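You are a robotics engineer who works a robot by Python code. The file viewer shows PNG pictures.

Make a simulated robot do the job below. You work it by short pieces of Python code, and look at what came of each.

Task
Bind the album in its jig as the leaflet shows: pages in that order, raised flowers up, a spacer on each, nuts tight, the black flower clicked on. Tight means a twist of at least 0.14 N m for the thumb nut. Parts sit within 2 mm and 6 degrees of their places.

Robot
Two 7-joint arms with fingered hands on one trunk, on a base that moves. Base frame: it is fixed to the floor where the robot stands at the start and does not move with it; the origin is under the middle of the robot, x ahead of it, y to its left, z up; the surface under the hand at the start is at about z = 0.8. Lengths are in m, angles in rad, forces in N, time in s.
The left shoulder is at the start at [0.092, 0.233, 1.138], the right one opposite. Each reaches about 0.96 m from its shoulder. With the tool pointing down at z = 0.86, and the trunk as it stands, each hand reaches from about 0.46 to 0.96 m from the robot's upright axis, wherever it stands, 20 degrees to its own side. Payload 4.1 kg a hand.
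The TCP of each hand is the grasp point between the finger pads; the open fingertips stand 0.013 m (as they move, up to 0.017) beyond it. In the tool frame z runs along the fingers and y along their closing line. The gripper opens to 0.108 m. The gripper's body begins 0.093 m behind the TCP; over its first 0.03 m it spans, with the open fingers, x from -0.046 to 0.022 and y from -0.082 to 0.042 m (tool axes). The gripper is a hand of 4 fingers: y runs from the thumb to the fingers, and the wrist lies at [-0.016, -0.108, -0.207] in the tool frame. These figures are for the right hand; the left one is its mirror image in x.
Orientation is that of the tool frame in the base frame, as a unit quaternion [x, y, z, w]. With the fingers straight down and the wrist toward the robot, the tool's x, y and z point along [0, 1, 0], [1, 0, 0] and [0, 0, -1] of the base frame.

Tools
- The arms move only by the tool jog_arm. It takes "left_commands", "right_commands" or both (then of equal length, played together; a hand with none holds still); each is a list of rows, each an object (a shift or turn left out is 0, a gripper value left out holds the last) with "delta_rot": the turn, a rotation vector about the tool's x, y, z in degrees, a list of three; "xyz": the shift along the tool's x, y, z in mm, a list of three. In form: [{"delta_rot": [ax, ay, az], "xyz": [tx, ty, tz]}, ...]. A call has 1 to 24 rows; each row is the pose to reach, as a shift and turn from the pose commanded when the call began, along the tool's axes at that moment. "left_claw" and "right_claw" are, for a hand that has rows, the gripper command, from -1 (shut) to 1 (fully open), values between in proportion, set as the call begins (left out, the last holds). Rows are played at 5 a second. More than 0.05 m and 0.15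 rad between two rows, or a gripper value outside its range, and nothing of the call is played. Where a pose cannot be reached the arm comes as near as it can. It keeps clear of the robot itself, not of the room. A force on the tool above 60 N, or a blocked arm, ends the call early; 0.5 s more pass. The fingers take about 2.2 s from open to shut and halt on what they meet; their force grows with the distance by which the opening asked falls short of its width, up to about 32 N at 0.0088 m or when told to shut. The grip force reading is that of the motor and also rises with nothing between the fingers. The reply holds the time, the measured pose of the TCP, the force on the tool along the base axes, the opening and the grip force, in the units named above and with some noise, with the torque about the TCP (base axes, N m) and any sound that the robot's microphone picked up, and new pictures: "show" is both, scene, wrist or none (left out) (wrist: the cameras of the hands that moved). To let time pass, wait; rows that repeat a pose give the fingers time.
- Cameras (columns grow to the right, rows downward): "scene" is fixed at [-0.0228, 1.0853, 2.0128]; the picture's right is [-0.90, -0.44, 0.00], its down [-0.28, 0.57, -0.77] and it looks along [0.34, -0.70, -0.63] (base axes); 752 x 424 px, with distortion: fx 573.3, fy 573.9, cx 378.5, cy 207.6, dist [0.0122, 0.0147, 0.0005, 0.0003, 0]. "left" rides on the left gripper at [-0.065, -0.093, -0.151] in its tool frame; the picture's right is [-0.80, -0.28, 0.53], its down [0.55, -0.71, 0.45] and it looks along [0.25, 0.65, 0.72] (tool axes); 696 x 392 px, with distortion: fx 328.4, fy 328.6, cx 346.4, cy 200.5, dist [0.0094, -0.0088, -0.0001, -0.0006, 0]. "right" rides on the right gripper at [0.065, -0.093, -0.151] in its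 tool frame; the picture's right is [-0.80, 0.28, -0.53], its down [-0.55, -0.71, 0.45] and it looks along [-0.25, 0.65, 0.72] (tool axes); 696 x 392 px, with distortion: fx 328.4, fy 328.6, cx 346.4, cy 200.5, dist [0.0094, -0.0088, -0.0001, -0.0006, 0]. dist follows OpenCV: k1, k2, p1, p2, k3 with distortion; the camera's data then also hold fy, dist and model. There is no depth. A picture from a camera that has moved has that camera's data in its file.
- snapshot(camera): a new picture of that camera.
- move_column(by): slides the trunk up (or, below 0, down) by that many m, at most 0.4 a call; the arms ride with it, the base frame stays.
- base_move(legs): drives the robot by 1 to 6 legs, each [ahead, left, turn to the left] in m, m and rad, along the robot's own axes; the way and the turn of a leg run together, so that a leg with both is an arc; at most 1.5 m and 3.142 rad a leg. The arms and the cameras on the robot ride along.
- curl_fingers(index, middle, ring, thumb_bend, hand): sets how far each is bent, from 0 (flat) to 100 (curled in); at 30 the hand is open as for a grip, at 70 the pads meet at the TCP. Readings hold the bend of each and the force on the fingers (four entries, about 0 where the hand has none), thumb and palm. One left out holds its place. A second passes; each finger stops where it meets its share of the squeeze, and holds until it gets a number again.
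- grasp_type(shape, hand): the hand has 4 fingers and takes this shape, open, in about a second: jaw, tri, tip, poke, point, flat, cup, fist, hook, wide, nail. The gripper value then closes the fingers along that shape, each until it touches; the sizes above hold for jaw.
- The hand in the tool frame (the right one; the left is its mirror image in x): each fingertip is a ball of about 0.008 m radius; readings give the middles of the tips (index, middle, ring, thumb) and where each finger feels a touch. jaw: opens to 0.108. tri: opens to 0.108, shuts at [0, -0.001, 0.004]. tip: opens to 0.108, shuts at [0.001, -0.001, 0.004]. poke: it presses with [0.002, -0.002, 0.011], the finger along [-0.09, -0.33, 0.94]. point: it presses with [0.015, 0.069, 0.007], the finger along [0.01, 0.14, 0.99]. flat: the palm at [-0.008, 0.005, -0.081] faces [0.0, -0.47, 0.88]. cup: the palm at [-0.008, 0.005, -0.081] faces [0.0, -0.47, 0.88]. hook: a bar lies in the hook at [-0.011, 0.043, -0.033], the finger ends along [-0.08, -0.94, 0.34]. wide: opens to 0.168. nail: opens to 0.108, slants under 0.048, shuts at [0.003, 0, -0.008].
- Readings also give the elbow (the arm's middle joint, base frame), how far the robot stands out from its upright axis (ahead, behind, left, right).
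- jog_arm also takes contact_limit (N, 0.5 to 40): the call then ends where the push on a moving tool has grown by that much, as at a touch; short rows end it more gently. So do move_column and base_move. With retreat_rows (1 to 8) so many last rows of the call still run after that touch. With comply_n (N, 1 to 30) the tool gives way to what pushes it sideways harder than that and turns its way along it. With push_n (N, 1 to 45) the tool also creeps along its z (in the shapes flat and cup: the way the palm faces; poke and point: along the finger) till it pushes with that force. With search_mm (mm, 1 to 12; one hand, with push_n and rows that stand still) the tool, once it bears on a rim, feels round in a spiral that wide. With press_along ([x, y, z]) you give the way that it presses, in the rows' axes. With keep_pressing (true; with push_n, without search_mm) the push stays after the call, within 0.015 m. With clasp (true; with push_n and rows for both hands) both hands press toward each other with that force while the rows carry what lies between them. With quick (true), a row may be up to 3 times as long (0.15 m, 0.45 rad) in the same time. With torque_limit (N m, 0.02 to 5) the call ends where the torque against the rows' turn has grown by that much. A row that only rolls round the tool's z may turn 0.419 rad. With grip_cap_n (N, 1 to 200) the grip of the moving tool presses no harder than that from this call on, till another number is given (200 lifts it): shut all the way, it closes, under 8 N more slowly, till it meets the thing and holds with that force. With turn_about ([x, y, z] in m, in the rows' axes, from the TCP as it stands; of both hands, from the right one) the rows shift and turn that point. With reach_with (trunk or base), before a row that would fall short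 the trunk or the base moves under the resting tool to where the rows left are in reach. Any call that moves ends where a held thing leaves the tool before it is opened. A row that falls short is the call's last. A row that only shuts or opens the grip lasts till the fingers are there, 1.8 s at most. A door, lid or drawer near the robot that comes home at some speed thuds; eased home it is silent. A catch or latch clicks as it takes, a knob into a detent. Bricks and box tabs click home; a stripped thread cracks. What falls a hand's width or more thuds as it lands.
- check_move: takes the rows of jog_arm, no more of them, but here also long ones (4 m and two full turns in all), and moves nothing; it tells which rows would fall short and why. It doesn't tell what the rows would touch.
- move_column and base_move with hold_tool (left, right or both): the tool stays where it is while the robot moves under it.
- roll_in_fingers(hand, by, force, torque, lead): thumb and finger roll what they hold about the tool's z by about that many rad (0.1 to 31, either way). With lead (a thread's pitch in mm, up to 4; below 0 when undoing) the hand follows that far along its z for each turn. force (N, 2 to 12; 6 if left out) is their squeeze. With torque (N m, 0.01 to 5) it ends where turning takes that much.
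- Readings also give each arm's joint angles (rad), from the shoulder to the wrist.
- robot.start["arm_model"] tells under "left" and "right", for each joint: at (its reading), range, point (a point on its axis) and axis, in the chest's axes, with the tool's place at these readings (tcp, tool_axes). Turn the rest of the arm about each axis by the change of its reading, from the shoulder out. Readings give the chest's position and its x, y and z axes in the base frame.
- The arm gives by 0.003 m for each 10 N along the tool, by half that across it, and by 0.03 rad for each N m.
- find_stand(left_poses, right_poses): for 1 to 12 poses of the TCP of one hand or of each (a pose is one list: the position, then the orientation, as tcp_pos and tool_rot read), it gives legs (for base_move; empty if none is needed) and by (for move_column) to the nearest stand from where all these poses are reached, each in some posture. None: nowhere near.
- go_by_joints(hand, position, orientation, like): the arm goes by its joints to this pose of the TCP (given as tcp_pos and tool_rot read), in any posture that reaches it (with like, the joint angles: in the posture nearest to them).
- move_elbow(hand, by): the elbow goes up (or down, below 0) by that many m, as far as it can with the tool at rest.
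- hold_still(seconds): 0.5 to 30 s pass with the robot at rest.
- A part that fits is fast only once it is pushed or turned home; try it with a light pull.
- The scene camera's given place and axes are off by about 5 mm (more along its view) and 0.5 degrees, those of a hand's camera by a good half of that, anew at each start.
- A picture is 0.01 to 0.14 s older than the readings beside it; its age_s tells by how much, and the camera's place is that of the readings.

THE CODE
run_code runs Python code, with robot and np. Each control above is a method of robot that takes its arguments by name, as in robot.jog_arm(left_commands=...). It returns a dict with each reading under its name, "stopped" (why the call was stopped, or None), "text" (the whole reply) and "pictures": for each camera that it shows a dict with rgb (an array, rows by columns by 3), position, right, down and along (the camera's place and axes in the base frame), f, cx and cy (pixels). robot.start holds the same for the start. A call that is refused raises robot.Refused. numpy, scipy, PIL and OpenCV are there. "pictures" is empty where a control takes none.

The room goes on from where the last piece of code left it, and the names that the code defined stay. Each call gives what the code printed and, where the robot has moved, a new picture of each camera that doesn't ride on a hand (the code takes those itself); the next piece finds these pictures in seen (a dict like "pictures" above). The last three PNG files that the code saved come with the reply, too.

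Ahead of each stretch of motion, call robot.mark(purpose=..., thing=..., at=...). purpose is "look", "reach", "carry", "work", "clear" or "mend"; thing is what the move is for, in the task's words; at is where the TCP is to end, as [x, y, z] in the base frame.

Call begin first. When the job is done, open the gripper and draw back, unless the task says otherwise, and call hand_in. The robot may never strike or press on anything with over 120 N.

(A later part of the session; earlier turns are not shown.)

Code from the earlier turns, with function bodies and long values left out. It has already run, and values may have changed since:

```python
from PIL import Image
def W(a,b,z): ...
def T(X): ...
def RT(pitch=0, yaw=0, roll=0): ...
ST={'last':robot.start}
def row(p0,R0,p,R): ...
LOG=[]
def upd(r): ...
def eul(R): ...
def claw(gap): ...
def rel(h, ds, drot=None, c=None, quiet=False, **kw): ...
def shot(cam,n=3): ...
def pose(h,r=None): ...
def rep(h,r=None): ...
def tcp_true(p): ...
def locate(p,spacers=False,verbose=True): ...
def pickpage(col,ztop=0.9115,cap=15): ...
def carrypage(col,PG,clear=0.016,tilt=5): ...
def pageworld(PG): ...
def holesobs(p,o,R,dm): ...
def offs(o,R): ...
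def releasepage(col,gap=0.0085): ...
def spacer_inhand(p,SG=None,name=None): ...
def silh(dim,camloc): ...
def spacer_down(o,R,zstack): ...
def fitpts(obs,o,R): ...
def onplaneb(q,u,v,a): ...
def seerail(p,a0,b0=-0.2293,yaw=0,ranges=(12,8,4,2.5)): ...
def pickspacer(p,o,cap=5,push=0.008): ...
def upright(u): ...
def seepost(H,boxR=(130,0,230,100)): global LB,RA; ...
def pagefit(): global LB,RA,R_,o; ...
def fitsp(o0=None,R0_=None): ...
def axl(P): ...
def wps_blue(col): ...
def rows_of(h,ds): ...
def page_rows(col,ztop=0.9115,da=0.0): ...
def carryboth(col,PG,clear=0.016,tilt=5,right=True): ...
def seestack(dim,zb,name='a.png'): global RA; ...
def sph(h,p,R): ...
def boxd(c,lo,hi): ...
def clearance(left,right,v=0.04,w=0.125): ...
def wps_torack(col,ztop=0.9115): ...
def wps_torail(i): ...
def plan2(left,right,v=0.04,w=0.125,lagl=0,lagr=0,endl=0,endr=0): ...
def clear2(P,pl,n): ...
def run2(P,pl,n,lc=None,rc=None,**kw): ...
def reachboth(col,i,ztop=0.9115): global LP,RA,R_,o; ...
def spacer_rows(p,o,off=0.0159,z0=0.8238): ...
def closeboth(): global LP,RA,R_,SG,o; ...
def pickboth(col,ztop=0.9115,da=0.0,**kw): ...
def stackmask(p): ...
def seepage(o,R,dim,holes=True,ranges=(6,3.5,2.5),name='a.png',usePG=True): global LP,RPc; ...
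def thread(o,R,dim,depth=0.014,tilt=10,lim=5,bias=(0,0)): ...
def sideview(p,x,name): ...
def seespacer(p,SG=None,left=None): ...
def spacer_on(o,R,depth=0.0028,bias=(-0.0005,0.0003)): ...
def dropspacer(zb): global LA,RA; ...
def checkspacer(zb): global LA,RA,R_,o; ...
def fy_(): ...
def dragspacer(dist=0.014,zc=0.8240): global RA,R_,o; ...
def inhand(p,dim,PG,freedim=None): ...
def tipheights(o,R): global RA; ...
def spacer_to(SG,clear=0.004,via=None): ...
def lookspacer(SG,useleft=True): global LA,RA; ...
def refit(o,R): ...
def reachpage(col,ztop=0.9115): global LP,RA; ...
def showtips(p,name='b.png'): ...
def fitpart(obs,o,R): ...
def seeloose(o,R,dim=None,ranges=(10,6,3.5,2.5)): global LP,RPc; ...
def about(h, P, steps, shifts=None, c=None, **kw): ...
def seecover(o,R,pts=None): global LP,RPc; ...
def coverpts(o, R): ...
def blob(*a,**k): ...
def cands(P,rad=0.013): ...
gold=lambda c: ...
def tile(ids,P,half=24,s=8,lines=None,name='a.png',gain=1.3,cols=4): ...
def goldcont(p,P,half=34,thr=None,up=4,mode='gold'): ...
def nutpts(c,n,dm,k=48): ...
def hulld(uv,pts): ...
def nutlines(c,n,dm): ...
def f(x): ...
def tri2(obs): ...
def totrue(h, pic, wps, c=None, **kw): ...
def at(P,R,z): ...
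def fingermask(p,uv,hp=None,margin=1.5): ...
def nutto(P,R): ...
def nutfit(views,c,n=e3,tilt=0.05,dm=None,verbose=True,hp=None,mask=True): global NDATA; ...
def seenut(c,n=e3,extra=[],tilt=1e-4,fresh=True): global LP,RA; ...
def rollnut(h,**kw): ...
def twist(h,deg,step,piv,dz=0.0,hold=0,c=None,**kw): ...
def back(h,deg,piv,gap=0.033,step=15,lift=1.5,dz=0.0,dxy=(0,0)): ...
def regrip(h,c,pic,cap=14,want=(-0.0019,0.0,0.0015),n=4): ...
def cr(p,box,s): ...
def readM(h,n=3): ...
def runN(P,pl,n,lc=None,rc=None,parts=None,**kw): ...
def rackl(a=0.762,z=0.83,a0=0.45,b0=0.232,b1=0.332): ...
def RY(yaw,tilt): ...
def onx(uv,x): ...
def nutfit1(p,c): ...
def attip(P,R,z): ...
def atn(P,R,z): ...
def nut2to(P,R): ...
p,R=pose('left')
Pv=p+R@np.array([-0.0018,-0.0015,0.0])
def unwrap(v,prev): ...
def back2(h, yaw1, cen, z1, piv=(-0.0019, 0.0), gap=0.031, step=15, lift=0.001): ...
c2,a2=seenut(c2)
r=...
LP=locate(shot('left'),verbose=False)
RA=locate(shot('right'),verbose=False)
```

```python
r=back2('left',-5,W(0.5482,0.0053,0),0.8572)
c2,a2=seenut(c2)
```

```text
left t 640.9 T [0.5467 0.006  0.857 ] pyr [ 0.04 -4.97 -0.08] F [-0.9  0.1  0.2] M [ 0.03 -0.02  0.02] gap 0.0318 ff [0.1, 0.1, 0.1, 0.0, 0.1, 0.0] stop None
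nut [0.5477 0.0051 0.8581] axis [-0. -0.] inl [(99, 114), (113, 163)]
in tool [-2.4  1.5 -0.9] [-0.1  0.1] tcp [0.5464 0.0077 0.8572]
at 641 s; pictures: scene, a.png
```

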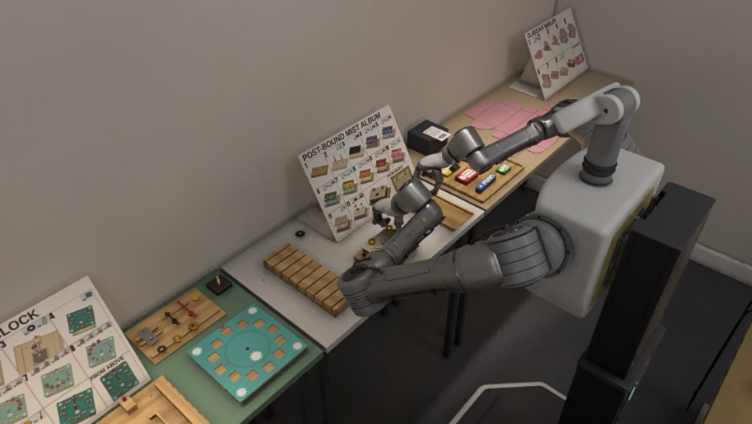

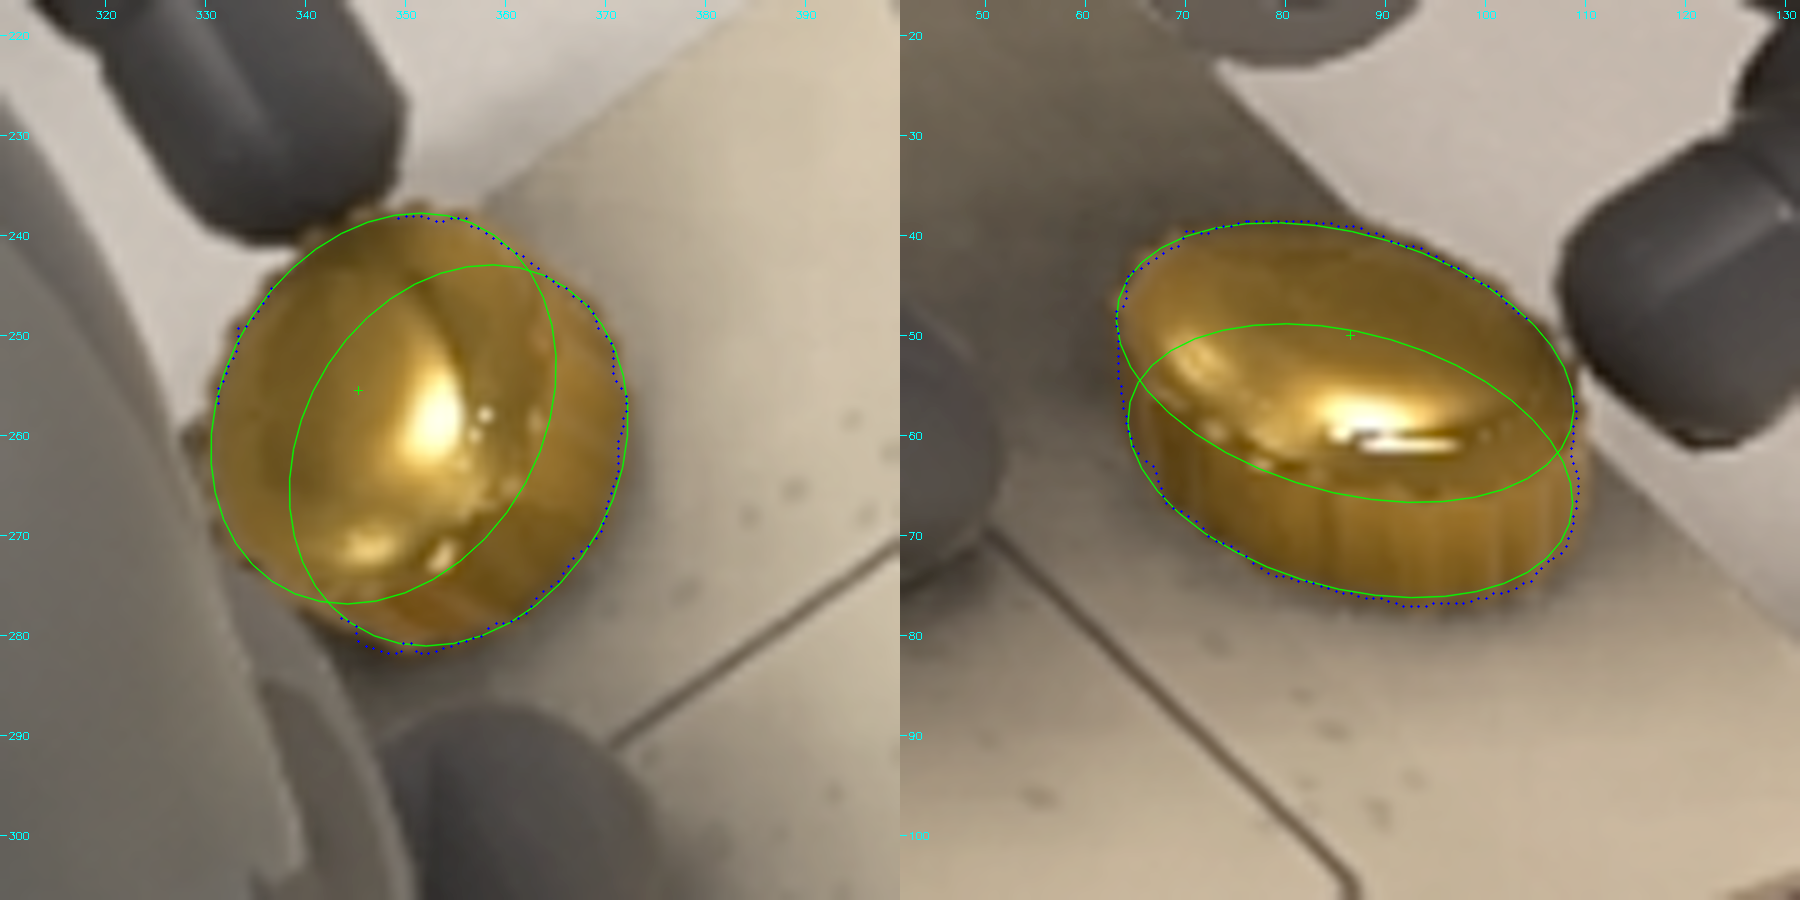

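```python
CEN=W(0.5496,0.0047,0)
r=regrip('left',c2,LP,cap=6,want=(-0.0017,0.0,-0.0008),n=4)
for k in range(3):
    if not (abs(r['left_finger_gap']-0.0175)<0.003 and np.linalg.norm(r['left_contact_force'])<5): print('odd grip'); break
    r=twist('left',205,9,(-0.0017,0.0),torque_limit=0.10,push_n=2)
    if r['stopped']: break
    r=back2('left',-5,CEN,0.8570)
    if k<2: r=rel('left',[(0,0,0)]*4,c=-1,grip_cap_n=6)
if r['left_finger_gap']>0.025: c2,a2=seenut(c2)
```

```text
left t 642.1 T [0.5465 0.0068 0.8573] pyr [ 0.05 -4.87  0.04] F [ 0.6 -0.1  0.4] M [ 0.    0.02 -0.01] gap 0.0182 ff [4.8, 0.1, 0.0, 0.1, 4.1, 0.0] stop None
  extra {'left_touch': [[-0.0025, 0.0117, -0.0088], None, None, [-0.0003, -0.0096, -0.0089]]}
[-0.7  1.5 -0.1] [[-0.0016, 0.0176, -0.0078], [0.0097, -0.0048, -0.0538], [0.0262, -0.008, -0.062], [-0.0007, -0.0171, -0.0086]] [[-0.0025, 0.0117, -0.0088], None, None, [-0.0003, -0.0096, -0.0089]]
left t 647.3 T [0.5475 0.0031 0.8549] pyr [ 4.1000e-01  1.5029e+02 -1.2000e-01] F [ 0.9 -0.1  3.3] M [0.09 0.09 0.04] gap 0.0183 ff [5.2, 0.0, 0.0, 0.0, 6.2, 0.0] stop None
  extra {'left_touch': [[-0.0027, 0.0109, -0.0078], None, None, [0.0004, -0.0109, -0.0091]]}
["left joints allow a turn about the tool's z of: [0.698, -5.061]"]
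left t 653.1 T [0.5486 0.0063 0.8587] pyr [ 0.18 -5.23 -0.68] F [ 0.3  0.2 -0.1] M [-0.03  0.04 -0.04] gap 0.0312 ff [0.1, 0.0, 0.0, 0.0, 0.0, 0.0] stop None
left t 654.9 T [0.5497 0.0082 0.8591] pyr [ 0.26 -5.38 -0.43] F [ 0.3 -0.1 -0.2] M [ 0.02 -0.01  0.01] gap 0.0188 ff [3.4, 0.0, 0.0, 0.0, 2.5, 0.1] stop None
  extra {'left_touch': [[-0.0007, 0.0104, -0.0078], None, None, [-0.0026, -0.0104, -0.0092]]}
left t 660.5 T [0.5487 0.0037 0.8573] pyr [ -0.15 149.83   0.29] F [-0.1 -0.2  1.5] M [0.02 0.01 0.02] gap 0.0188 ff [1.8, 0.0, 0.0, 0.0, 2.5, 0.0] stop None
  extra {'left_touch': [[-0.0019, 0.0106, -0.0073], None, None, [-0.0008, -0.0103, -0.0088]]}
["left joints allow a turn about the tool's z of: [0.698, -5.236]"]
left t 666.3 T [0.5489 0.0088 0.8575] pyr [ 0.2  -5.03 -0.03] F [-0.9  0.1  0.6] M [ 0.    0.03 -0.01] gap 0.0317 ff [0.0, 0.1, 0.0, 0.0, 0.1, 0.0] stop None
left t 668.8 T [0.5479 0.0079 0.8572] pyr [ 0.33 -5.12  0.12] F [0.3 0.4 0.5] M [-0.03  0.01 -0.02] gap 0.0193 ff [2.7, 0.0, 0.0, 0.0, 2.6, 0.1] stop None
  extra {'left_touch': [[-0.004, 0.0122, -0.0078], None, None, [-0.0037, -0.01, -0.009]]}
left t 670.8 T [0.5517 0.0114 0.8552] pyr [ -0.25 -45.35   0.7 ] F [3.8 3.4 1.2] M [0.04 0.05 0.11] gap 0.0154 ff [0.0, 0.0, 0.0, 0.0, 5.2, 0.0] stop stopped in row 6 (left hand): the torque grew by the amount asked; the commanded pose is now the measured one
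  extra {'left_touch': [None, None, None, [-0.0032, -0.0085, -0.01]], 'stopped in row 6 (left hand)': 'the torque grew by the amount asked; the commanded pose is now the measured one'}
["left joints allow a turn about the tool's z of: [3.491, -1.396]", 'stopped in row 6 (left hand): the torque grew by the amount asked; the commanded pose is now the measured one']
at 671 s; pictures: scene
```

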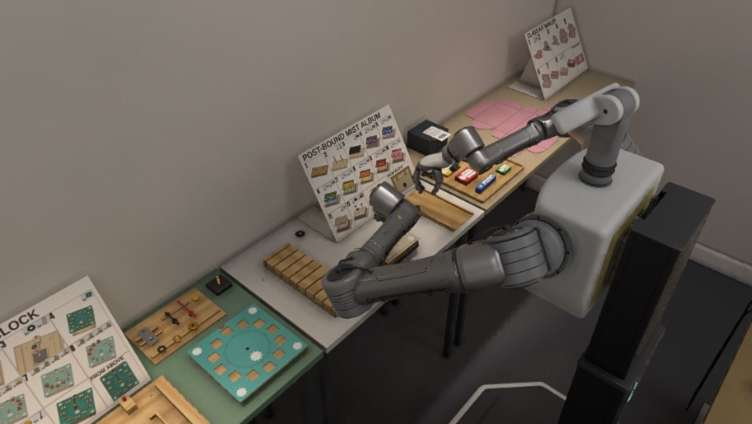

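```python
print(ST['last']['left_fingertips'],ST['last']['left_joint angles'])
for l in LOG[-4:]:
    if 'left_tcp_pos' in l: p,R=pose('left',l); print(l['t'],T(p).round(4),l['left_joint angles'],l['robot x, y, heading'],l['chest position'])
c2,a2=seenut(c2)
Image.fromarray(np.vstack([LP['rgb'],RA['rgb']]).astype(np.uint8)).resize((1392,1568),Image.BICUBIC).save('b.png')
```

```text
[[-0.0023, 0.0169, -0.0073], [0.0085, -0.003, -0.0631], [0.0273, -0.0044, -0.0711], [-0.0012, -0.0137, -0.0098]] [0.93, 0.667, -1.208, 1.916, 0.688, -1.03, 0.691]
660.5 [0.5482 0.0039 0.8559] [1.347, 0.178, -1.312, 1.028, 1.726, -1.957, -2.527] [-0.0554, 0.0137, -0.268] [-0.0541, 0.0131, 1.2239]
666.3 [0.5479 0.0098 0.8561] [0.843, 0.485, -1.161, 1.915, 0.33, -1.527, 1.342] [-0.0554, 0.0137, -0.266] [-0.0527, 0.0144, 1.2219]
668.8 [0.5482 0.0102 0.8563] [0.845, 0.483, -1.162, 1.915, 0.326, -1.531, 1.339] [-0.0554, 0.0137, -0.268] [-0.0524, 0.0147, 1.2219]
670.8 [0.5502 0.0121 0.8556] [0.93, 0.667, -1.208, 1.916, 0.688, -1.03, 0.691] [-0.0553, 0.0137, -0.268] [-0.0518, 0.0129, 1.222]
nut [0.546  0.0042 0.8566] axis [-0. -0.] inl [(76, 92), (75, 116)]
in tool [-8.   1.1 -1.1] [ 0.7 -0.3] tcp [0.551  0.0107 0.8556]
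at 671 s; pictures: a.png, b.png
```

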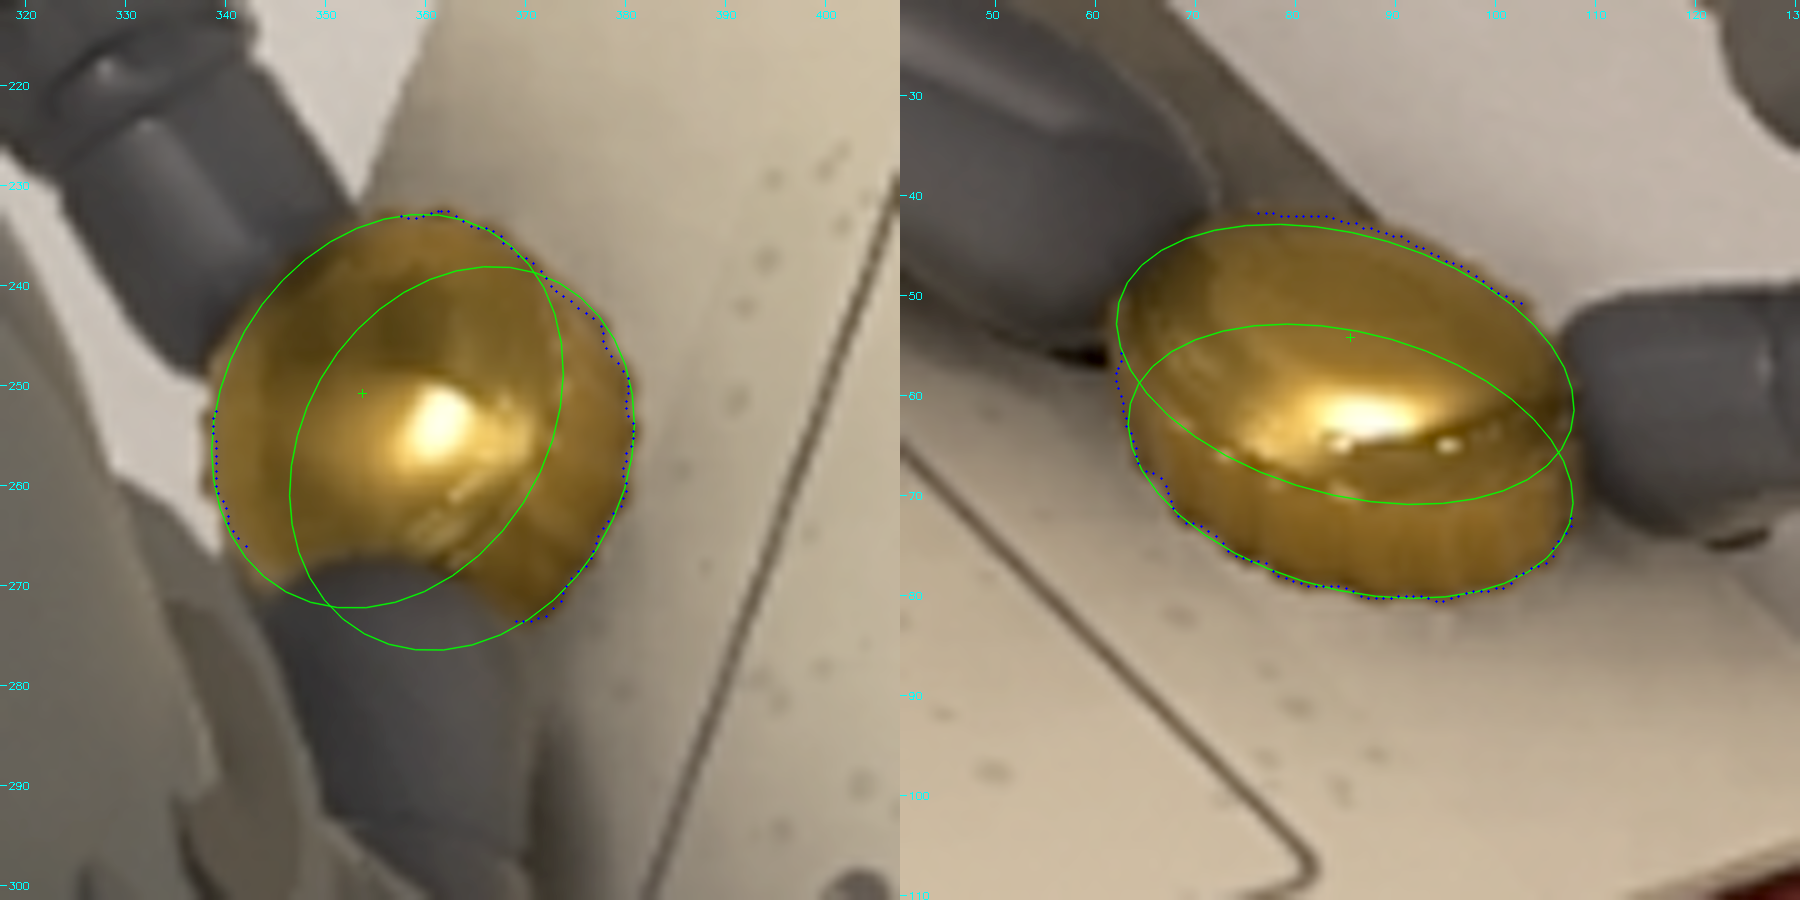

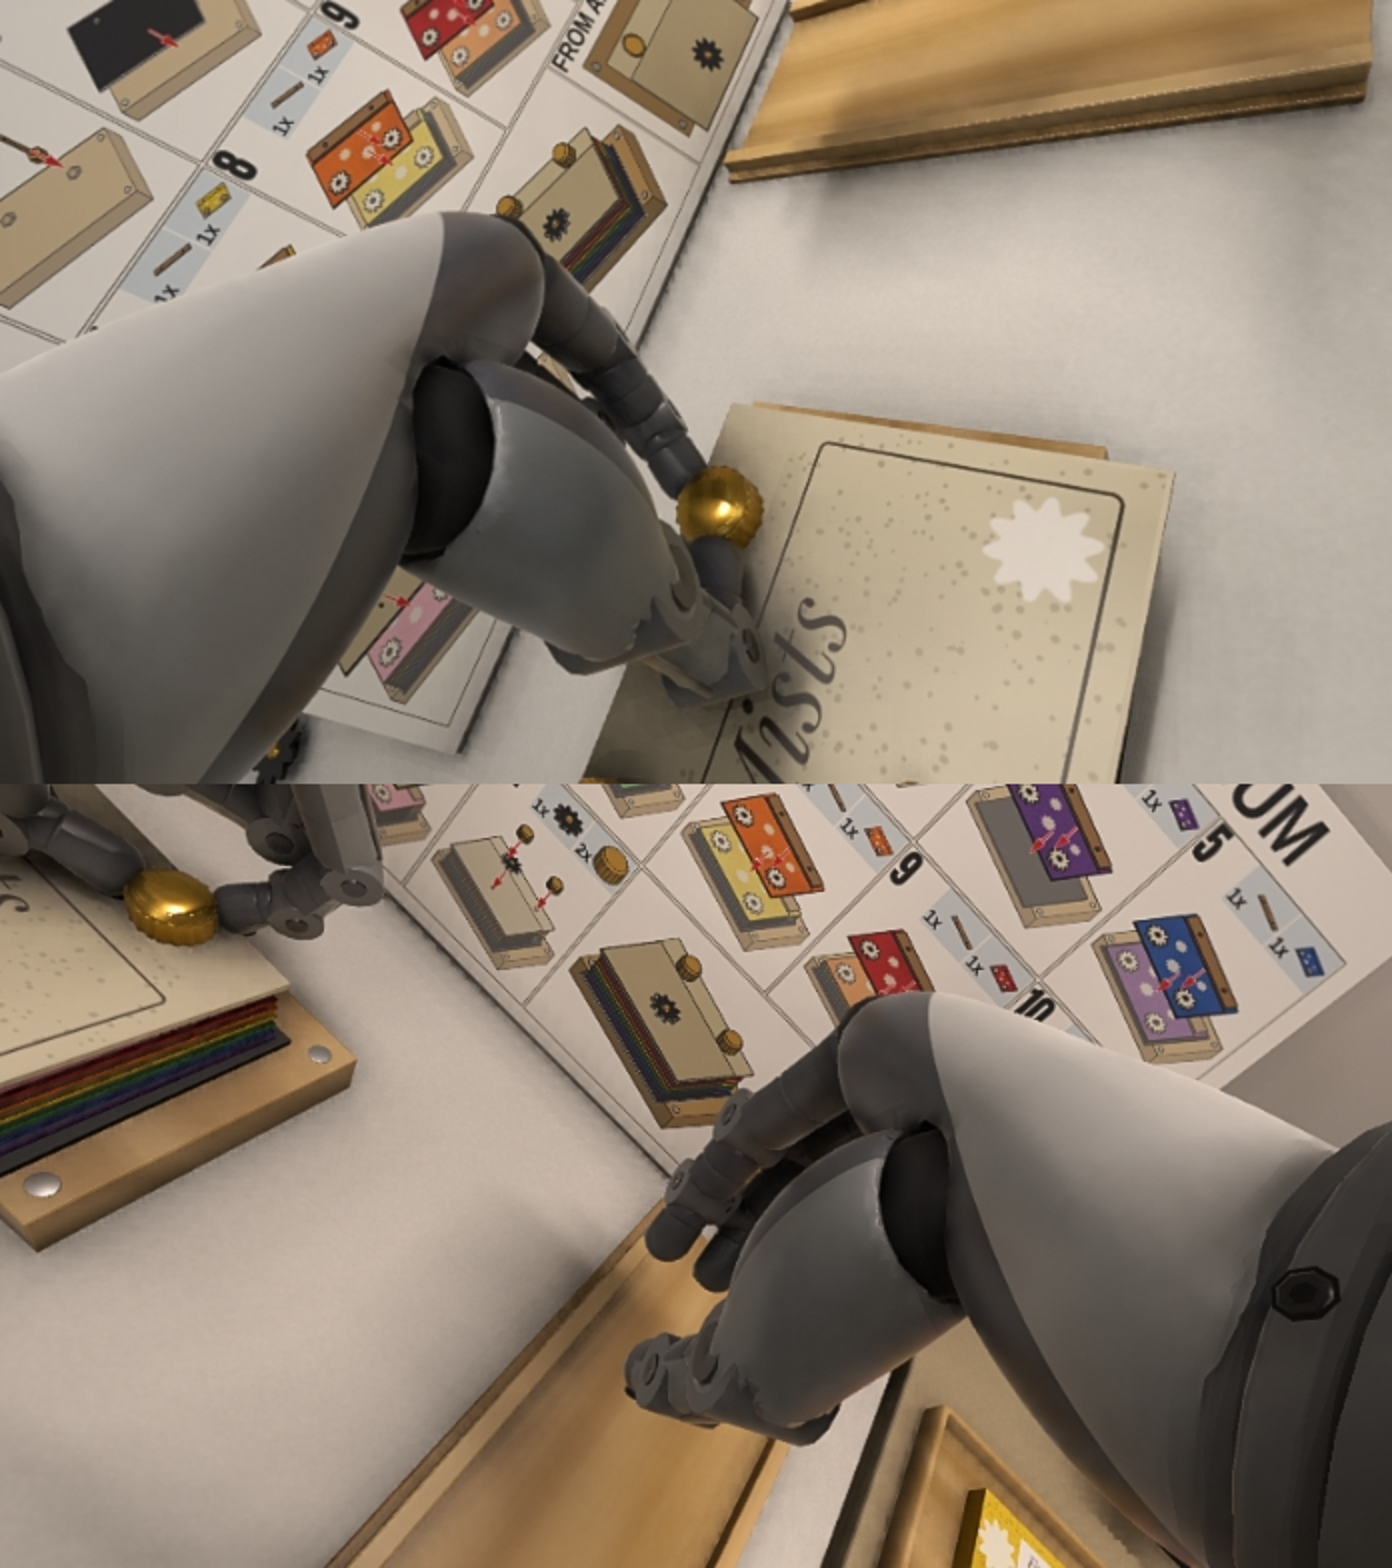

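```python
tp,tR=tcp_true(LP); cN=c2+W(0.001,0.0008,0)   # the thumb pushes the post about 1 mm aside
d=(tR.T@(cN-tp)-np.array([-0.0018,0,0.0005]))*1000; print(d)
r=upd(robot.jog_arm(left_commands=[{'xyz':[float(v*s) for v in d]} for s in (0.2,0.7,1.0)],left_claw=claw(0.029))); rep('left')
c2,a2=seenut(cN)
```

```text
[-4.92871853  1.22611743 -1.54160654]
left t 671.9 T [0.5448 0.0082 0.8563] pyr [ -0.56 -45.42   0.54] F [-1.3  3.1 -0.3] M [-0.04  0.07  0.04] gap 0.0293 ff [0.0, 0.1, 0.0, 0.0, 0.0, 0.0] stop None
nut [0.5466 0.0048 0.8568] axis [-0. -0.] inl [(69, 93), (96, 159)]
in tool [-0.7  2.  -0.3] [ 0.6 -0.6] tcp [0.5457 0.0068 0.8566]
at 674 s; pictures: scene, a.png
```

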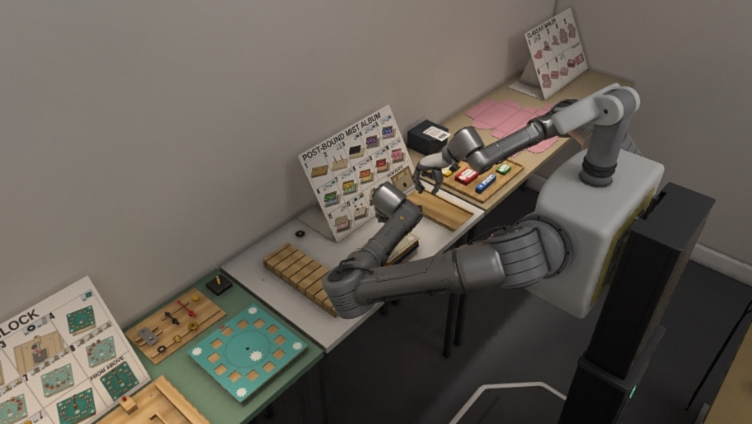

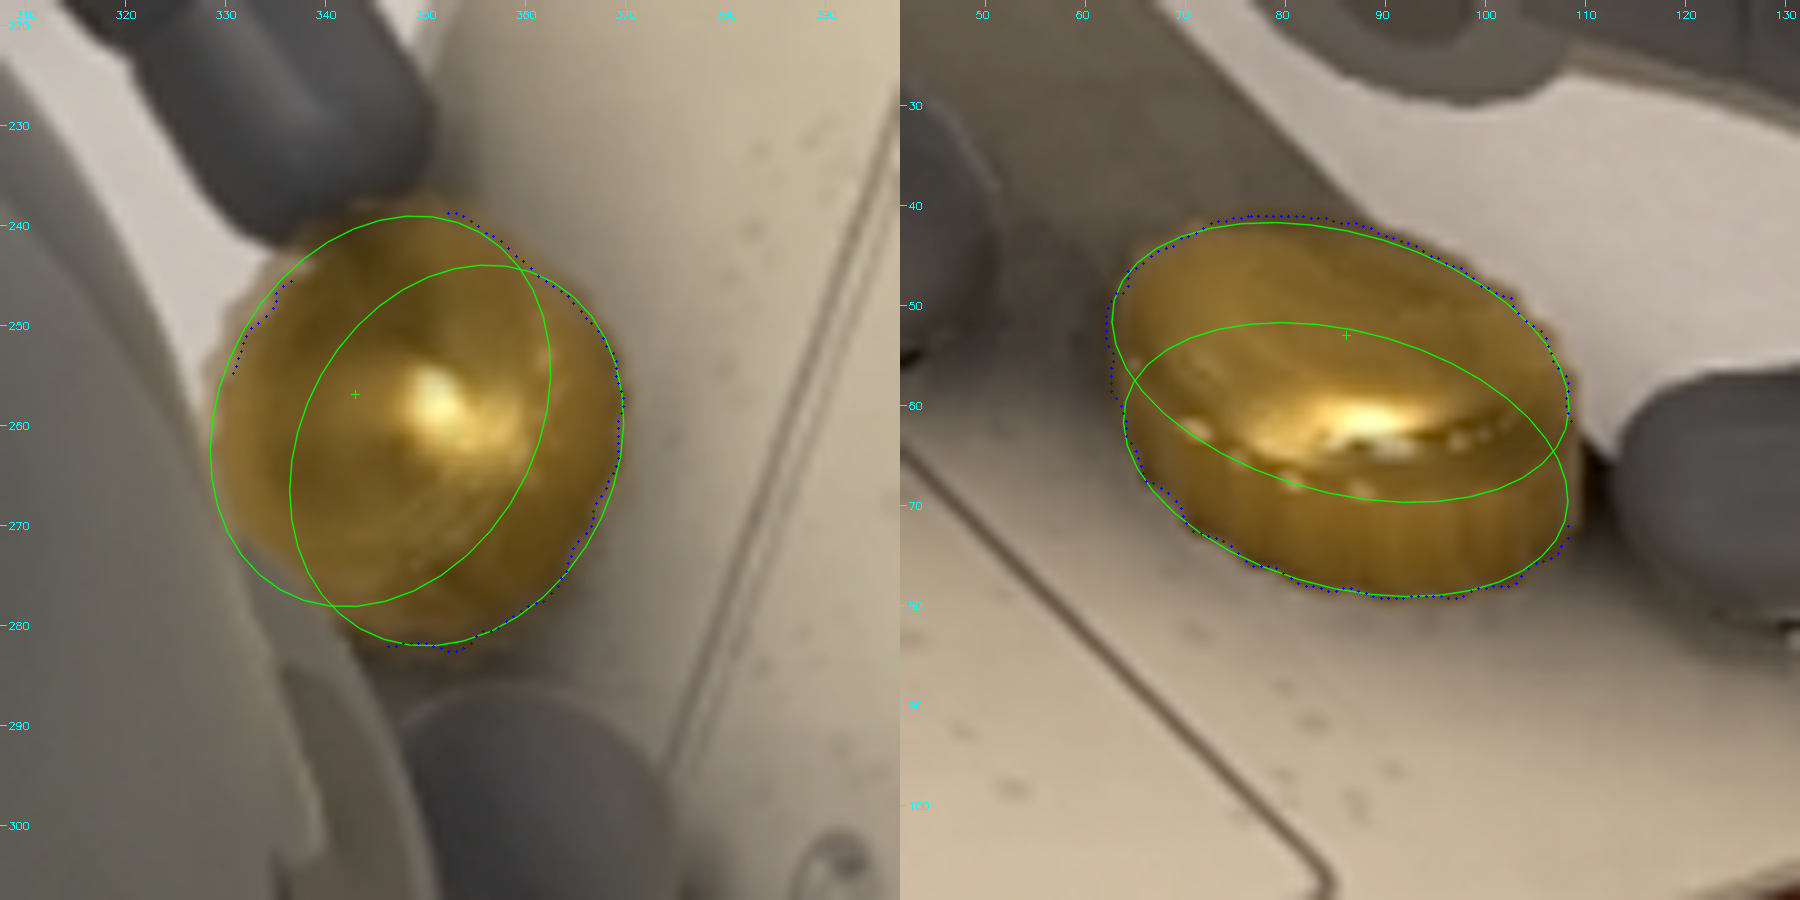

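```python
c2,a2=seenut(c2)
r=regrip('left',c2,LP,cap=7,want=(-0.0017,0.0,0.0004),n=5)
tch=[x for x in (r.get('left_touch') or []) if x]
if len(tch)==2 and abs(tch[0][0]+tch[1][0]+0.0035)<0.0035 and np.linalg.norm(r['left_contact_force'])<4:
    r=twist('left',165,8.5,(-0.0017,0.0),torque_limit=0.10,push_n=2)
    if not r['stopped']:
        r=back2('left',-10,W(0.5485,0.0040,0),0.8572); robot.hold_still(seconds=0.5)
        c2,a2=seenut(c2)
```

```text
nut [0.5467 0.0051 0.8567] axis [-0. -0.] inl [(76, 85), (89, 168)]
in tool [-0.6  0.5  0.8] [0.5 0.1] tcp [0.5467 0.0059 0.8575]
left t 683.7 T [0.5483 0.0076 0.8572] pyr [  0.07 -45.36   0.5 ] F [0.7 0.3 2.6] M [ 0.03 -0.   -0.06] gap 0.0174 ff [6.6, 0.0, 0.0, 0.1, 6.2, 0.0] stop None
  extra {'left_touch': [[-0.0007, 0.0104, -0.0076], None, None, [-0.002, -0.0103, -0.0091]]}
[1.1 0.5 0.4] [[-0.0025, 0.0164, -0.0076], [0.0096, -0.0043, -0.058], [0.0278, -0.0075, -0.0662], [-0.0005, -0.016, -0.0088]] [[-0.0007, 0.0104, -0.0076], None, None, [-0.002, -0.0103, -0.0091]]
left t 688.9 T [0.5478 0.002  0.8583] pyr [  0.18 149.48  -0.5 ] F [1.2 0.3 1.1] M [0.06 0.03 0.05] gap 0.0161 ff [5.9, 0.0, 0.1, 0.0, 7.0, 0.0] stop None
  extra {'left_touch': [[-0.0019, 0.0099, -0.0085], None, None, [-0.0007, -0.0102, -0.0089]]}
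["left joints allow a turn about the tool's z of: [0.698, -4.887]"]
Traceback (most recent call last):
  File "code345", line 7, in <module>
    r=back2('left',-10,W(0.5485,0.0040,0),0.8572); robot.hold_still(seconds=0.5)
  File "code339", line 16, in back2
    r=upd(robot.jog_arm(**{h+'_commands':rows,h+'_claw':claw(gap)})); rep(h); return r
          ~~~~~~~~~~~~~^^^^^^^^^^^^^^^^^^^^^^^^^^^^^^^^^^^^^^^^^^^^
Refused: row 16 steps farther than a row can; nothing moved
at 689 s; pictures: scene, a.png
```

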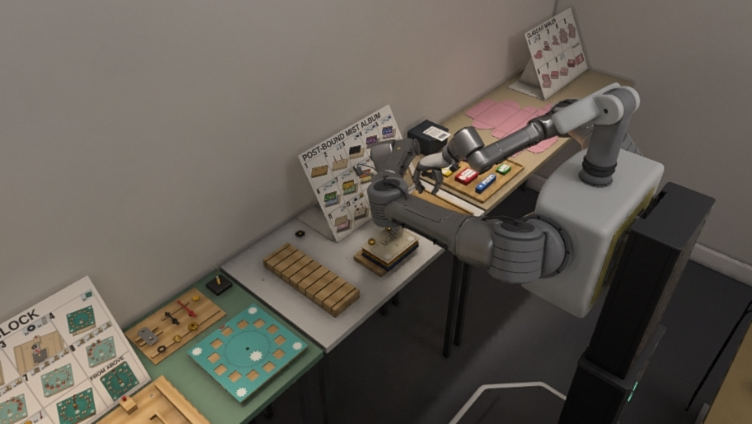

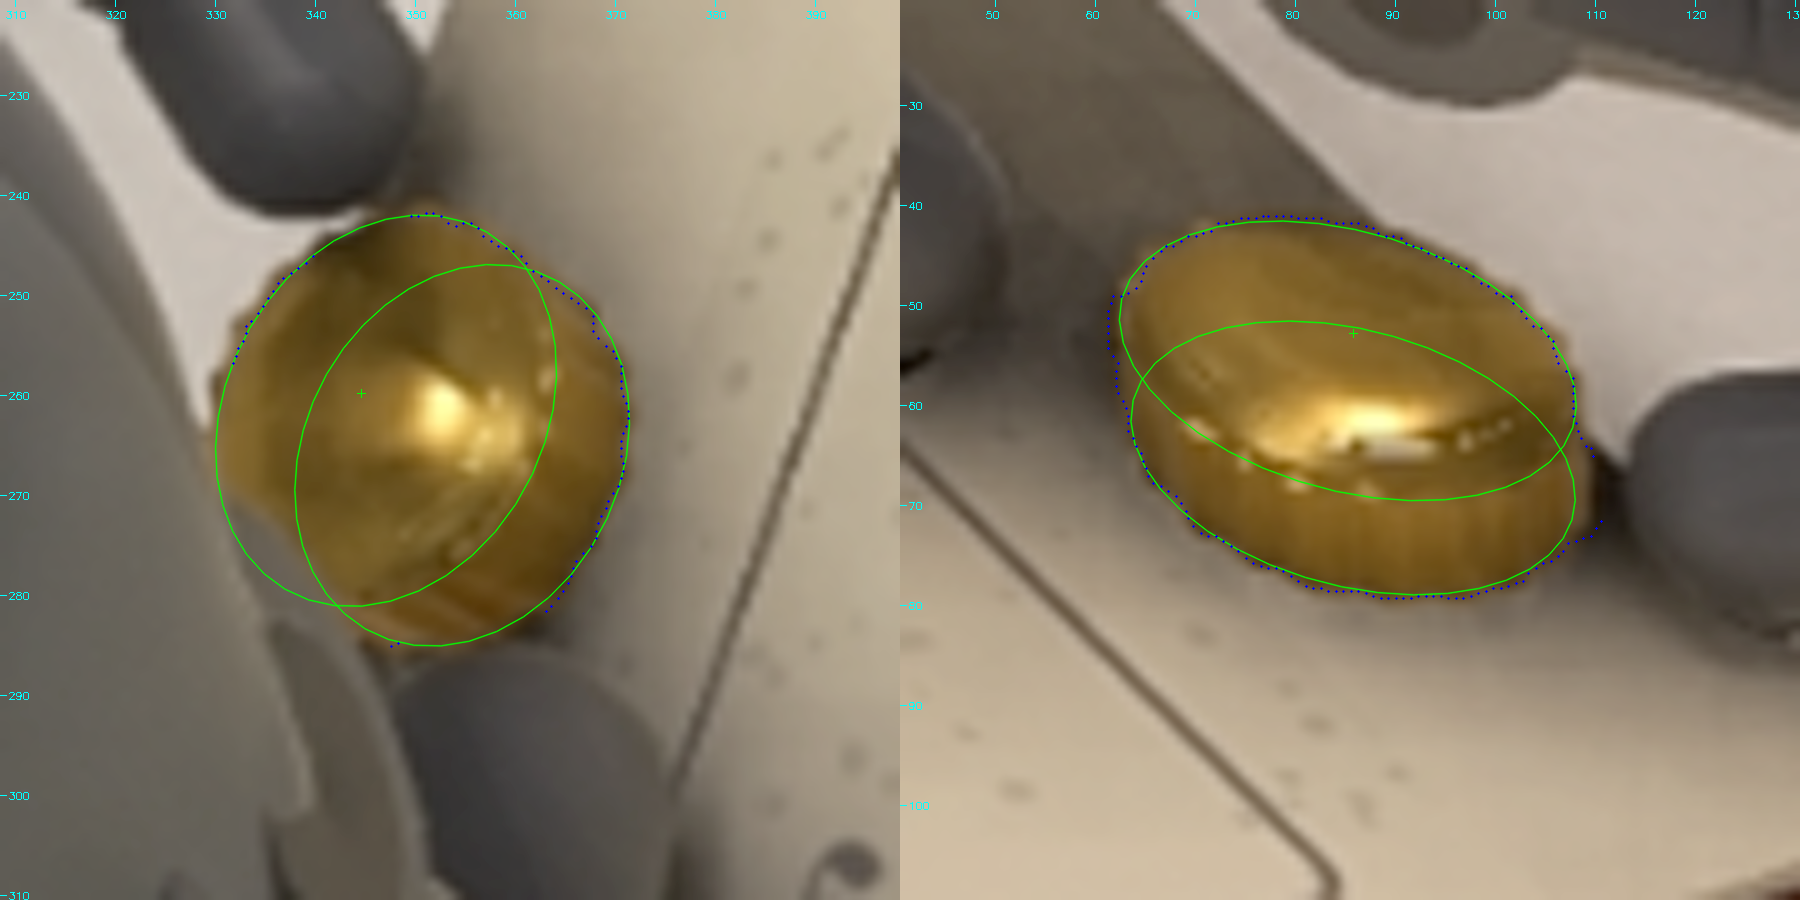

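```python
def back2(h,yaw1,cen,z1,piv=(-0.0019,0.0),gap=0.031,step=15,lift=0.001):
    p,R=pose(h); y0=eul(R)[1]; y0=y0-360 if y0>60 else y0
    n=int(np.ceil((yaw1-y0-6)/step)); rows=[{'xyz':[0,0,0]}]; prev=np.zeros(3)
    pv=np.array([piv[0],piv[1],0.0]); c0=p+R@pv; zt=max(z1+lift,p[2]+0.0003)
    ys=[y0]+[y0+(yaw1-6-y0)*(i+1)/n for i in range(n)]+[yaw1]
    for i,y in enumerate(ys):
        s=(y-y0)/(yaw1-y0); Ri=RT(0,y,0); c=c0+(cen-c0)*s; c[2]=z1 if i==len(ys)-1 else zt
        x=row(p,R,c-Ri@pv,Ri); prev=unwrap(np.array(x['delta_rot']),prev); x['delta_rot']=[float(v) for v in prev]; rows.append(x)
    r=upd(robot.jog_arm(**{h+'_commands':rows,h+'_claw':claw(gap)})); rep(h); return r
r=back2('left',-10,W(0.5485,0.0040,0),0.8575)
c2,a2=seenut(c2)
```

```text
left t 693.4 T [0.5473 0.0078 0.8574] pyr [ 0.57 -9.79 -0.08] F [-0.7  0.6  2.1] M [ 0.02  0.06 -0.01] gap 0.0306 ff [0.0, 0.0, 0.0, 0.0, 0.1, 0.0] stop None
nut [0.549  0.0053 0.8565] axis [-0. -0.] inl [(109, 115), (122, 157)]
in tool [-2.6  2.4  0.7] [-0.1  0.4] tcp [0.547  0.0082 0.8572]
at 696 s; pictures: scene, a.png
```

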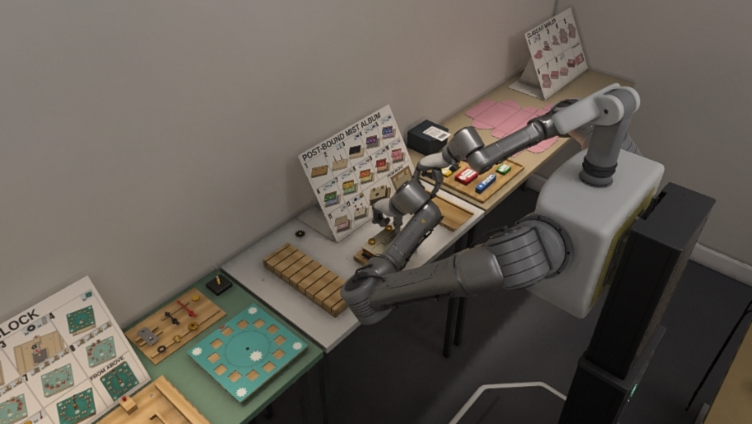

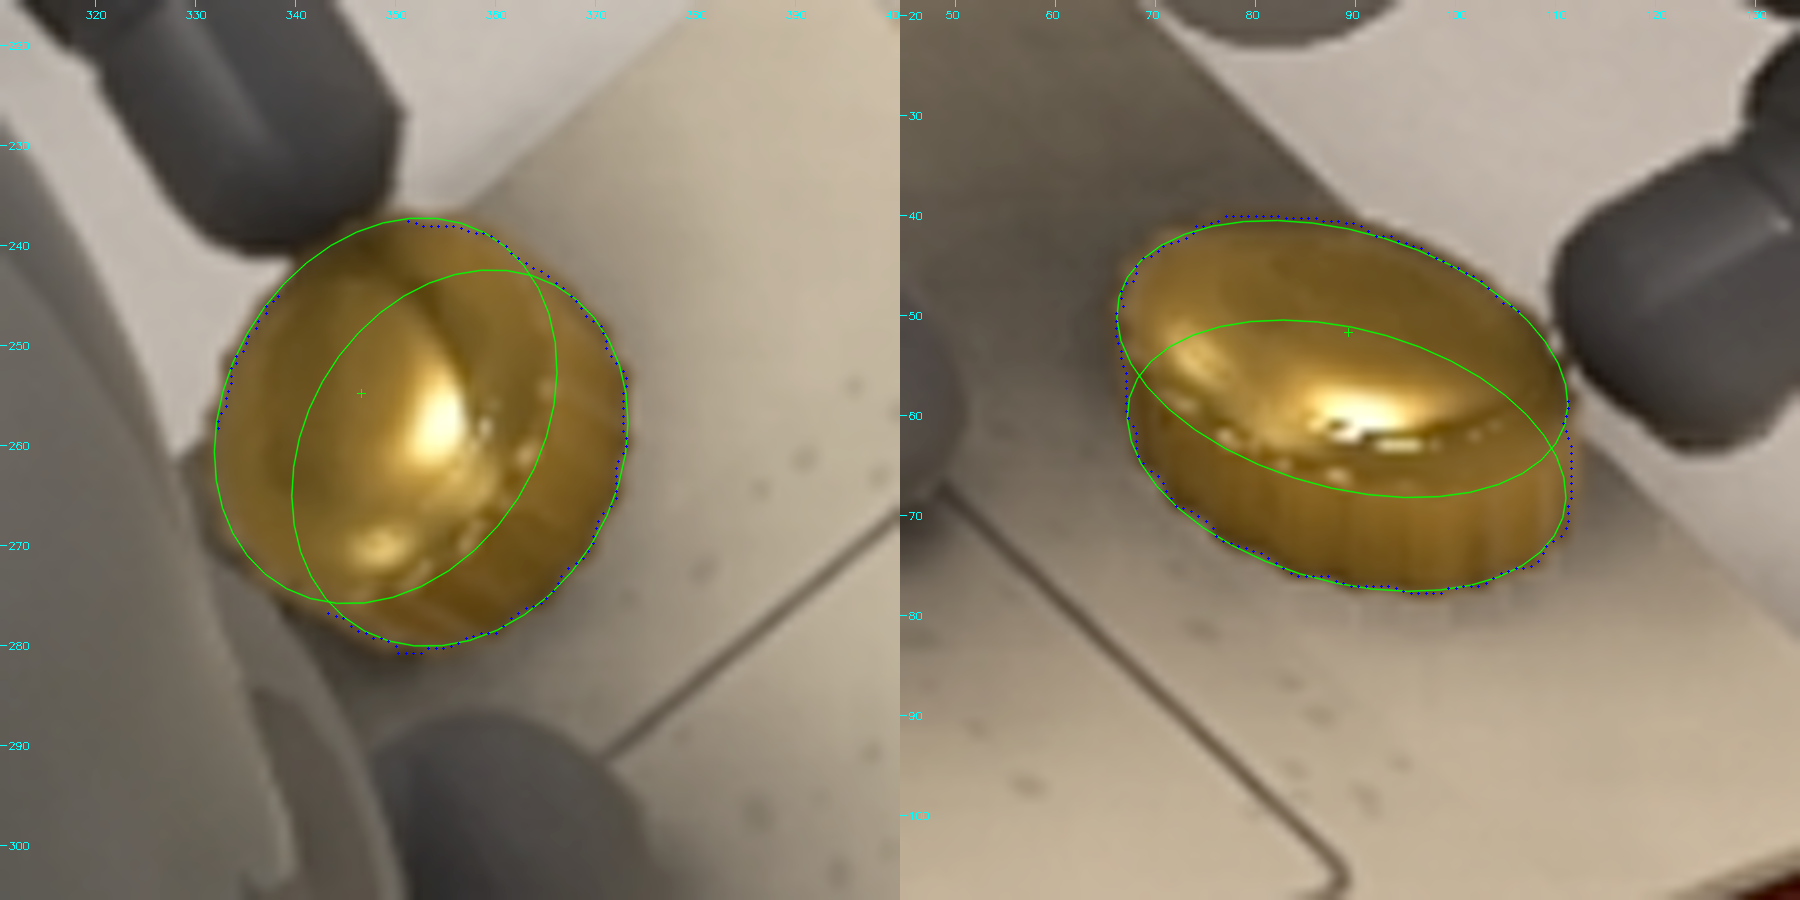

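```python
def stroke(cap=8,z=0.0008,lim=0.10,push=2):
    global c2,a2
    r=regrip('left',c2,LP,cap=cap,want=(-0.0017,0.0,z),n=5)
    tch=[x for x in (r.get('left_touch') or []) if x]
    if len(tch)==2 and abs(tch[0][0]+tch[1][0]+0.0035)<0.004 and np.linalg.norm(r['left_contact_force'])<4.5:
        y0=eul(pose('left')[1])[1]
        r=twist('left',y0+210,9,(-0.0017,0.0),torque_limit=lim,push_n=push)
        if not r['stopped']:
            r=back2('left',-10,W(0.5490,0.0035,0),0.8575)
            c2,a2=seenut(c2); return True
    return False
stroke()
```

```text
left t 701.3 T [0.5493 0.0075 0.8577] pyr [ 0.48 -9.77 -0.06] F [ 0.5 -0.1  0.3] M [-0.03 -0.03  0.02] gap 0.0168 ff [5.3, 0.0, 0.0, 0.1, 4.7, 0.0] stop None
  extra {'left_touch': [[-0.0016, 0.0099, -0.0071], None, None, [-0.0028, -0.0112, -0.0089]]}
[-0.9  2.4 -0.1] [[-0.0016, 0.0151, -0.007], [0.0085, -0.0034, -0.0571], [0.0267, -0.0064, -0.0648], [-0.0015, -0.0182, -0.0088]] [[-0.0016, 0.0099, -0.0071], None, None, [-0.0028, -0.0112, -0.0089]]
left t 707.0 T [0.5488 0.0024 0.857 ] pyr [-7.0000e-02  1.4976e+02  5.0000e-02] F [-2.8 -0.1  3.2] M [ 0.05 -0.03  0.02] gap 0.0173 ff [7.1, 0.0, 0.0, 0.0, 5.6, 0.1] stop None
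  extra {'left_touch': [[-0.0018, 0.0114, -0.0076], None, None, [-0.001, -0.0101, -0.0077]]}
["left joints allow a turn about the tool's z of: [0.698, -5.061]"]
left t 711.9 T [0.5486 0.0071 0.8566] pyr [ 0.36 -9.95  0.05] F [-0.1  0.7  1.1] M [ 0.02 -0.03  0.  ] gap 0.0321 ff [0.0, 0.0, 0.1, 0.1, 0.0, 0.0] stop None
nut [0.5482 0.0052 0.8562] axis [-0. -0.] inl [(107, 110), (110, 169)]
in tool [-2.1 -0.   1.1] [0.1 0.4] tcp [0.5485 0.0072 0.8573]
at 712 s; pictures: scene, a.png
```

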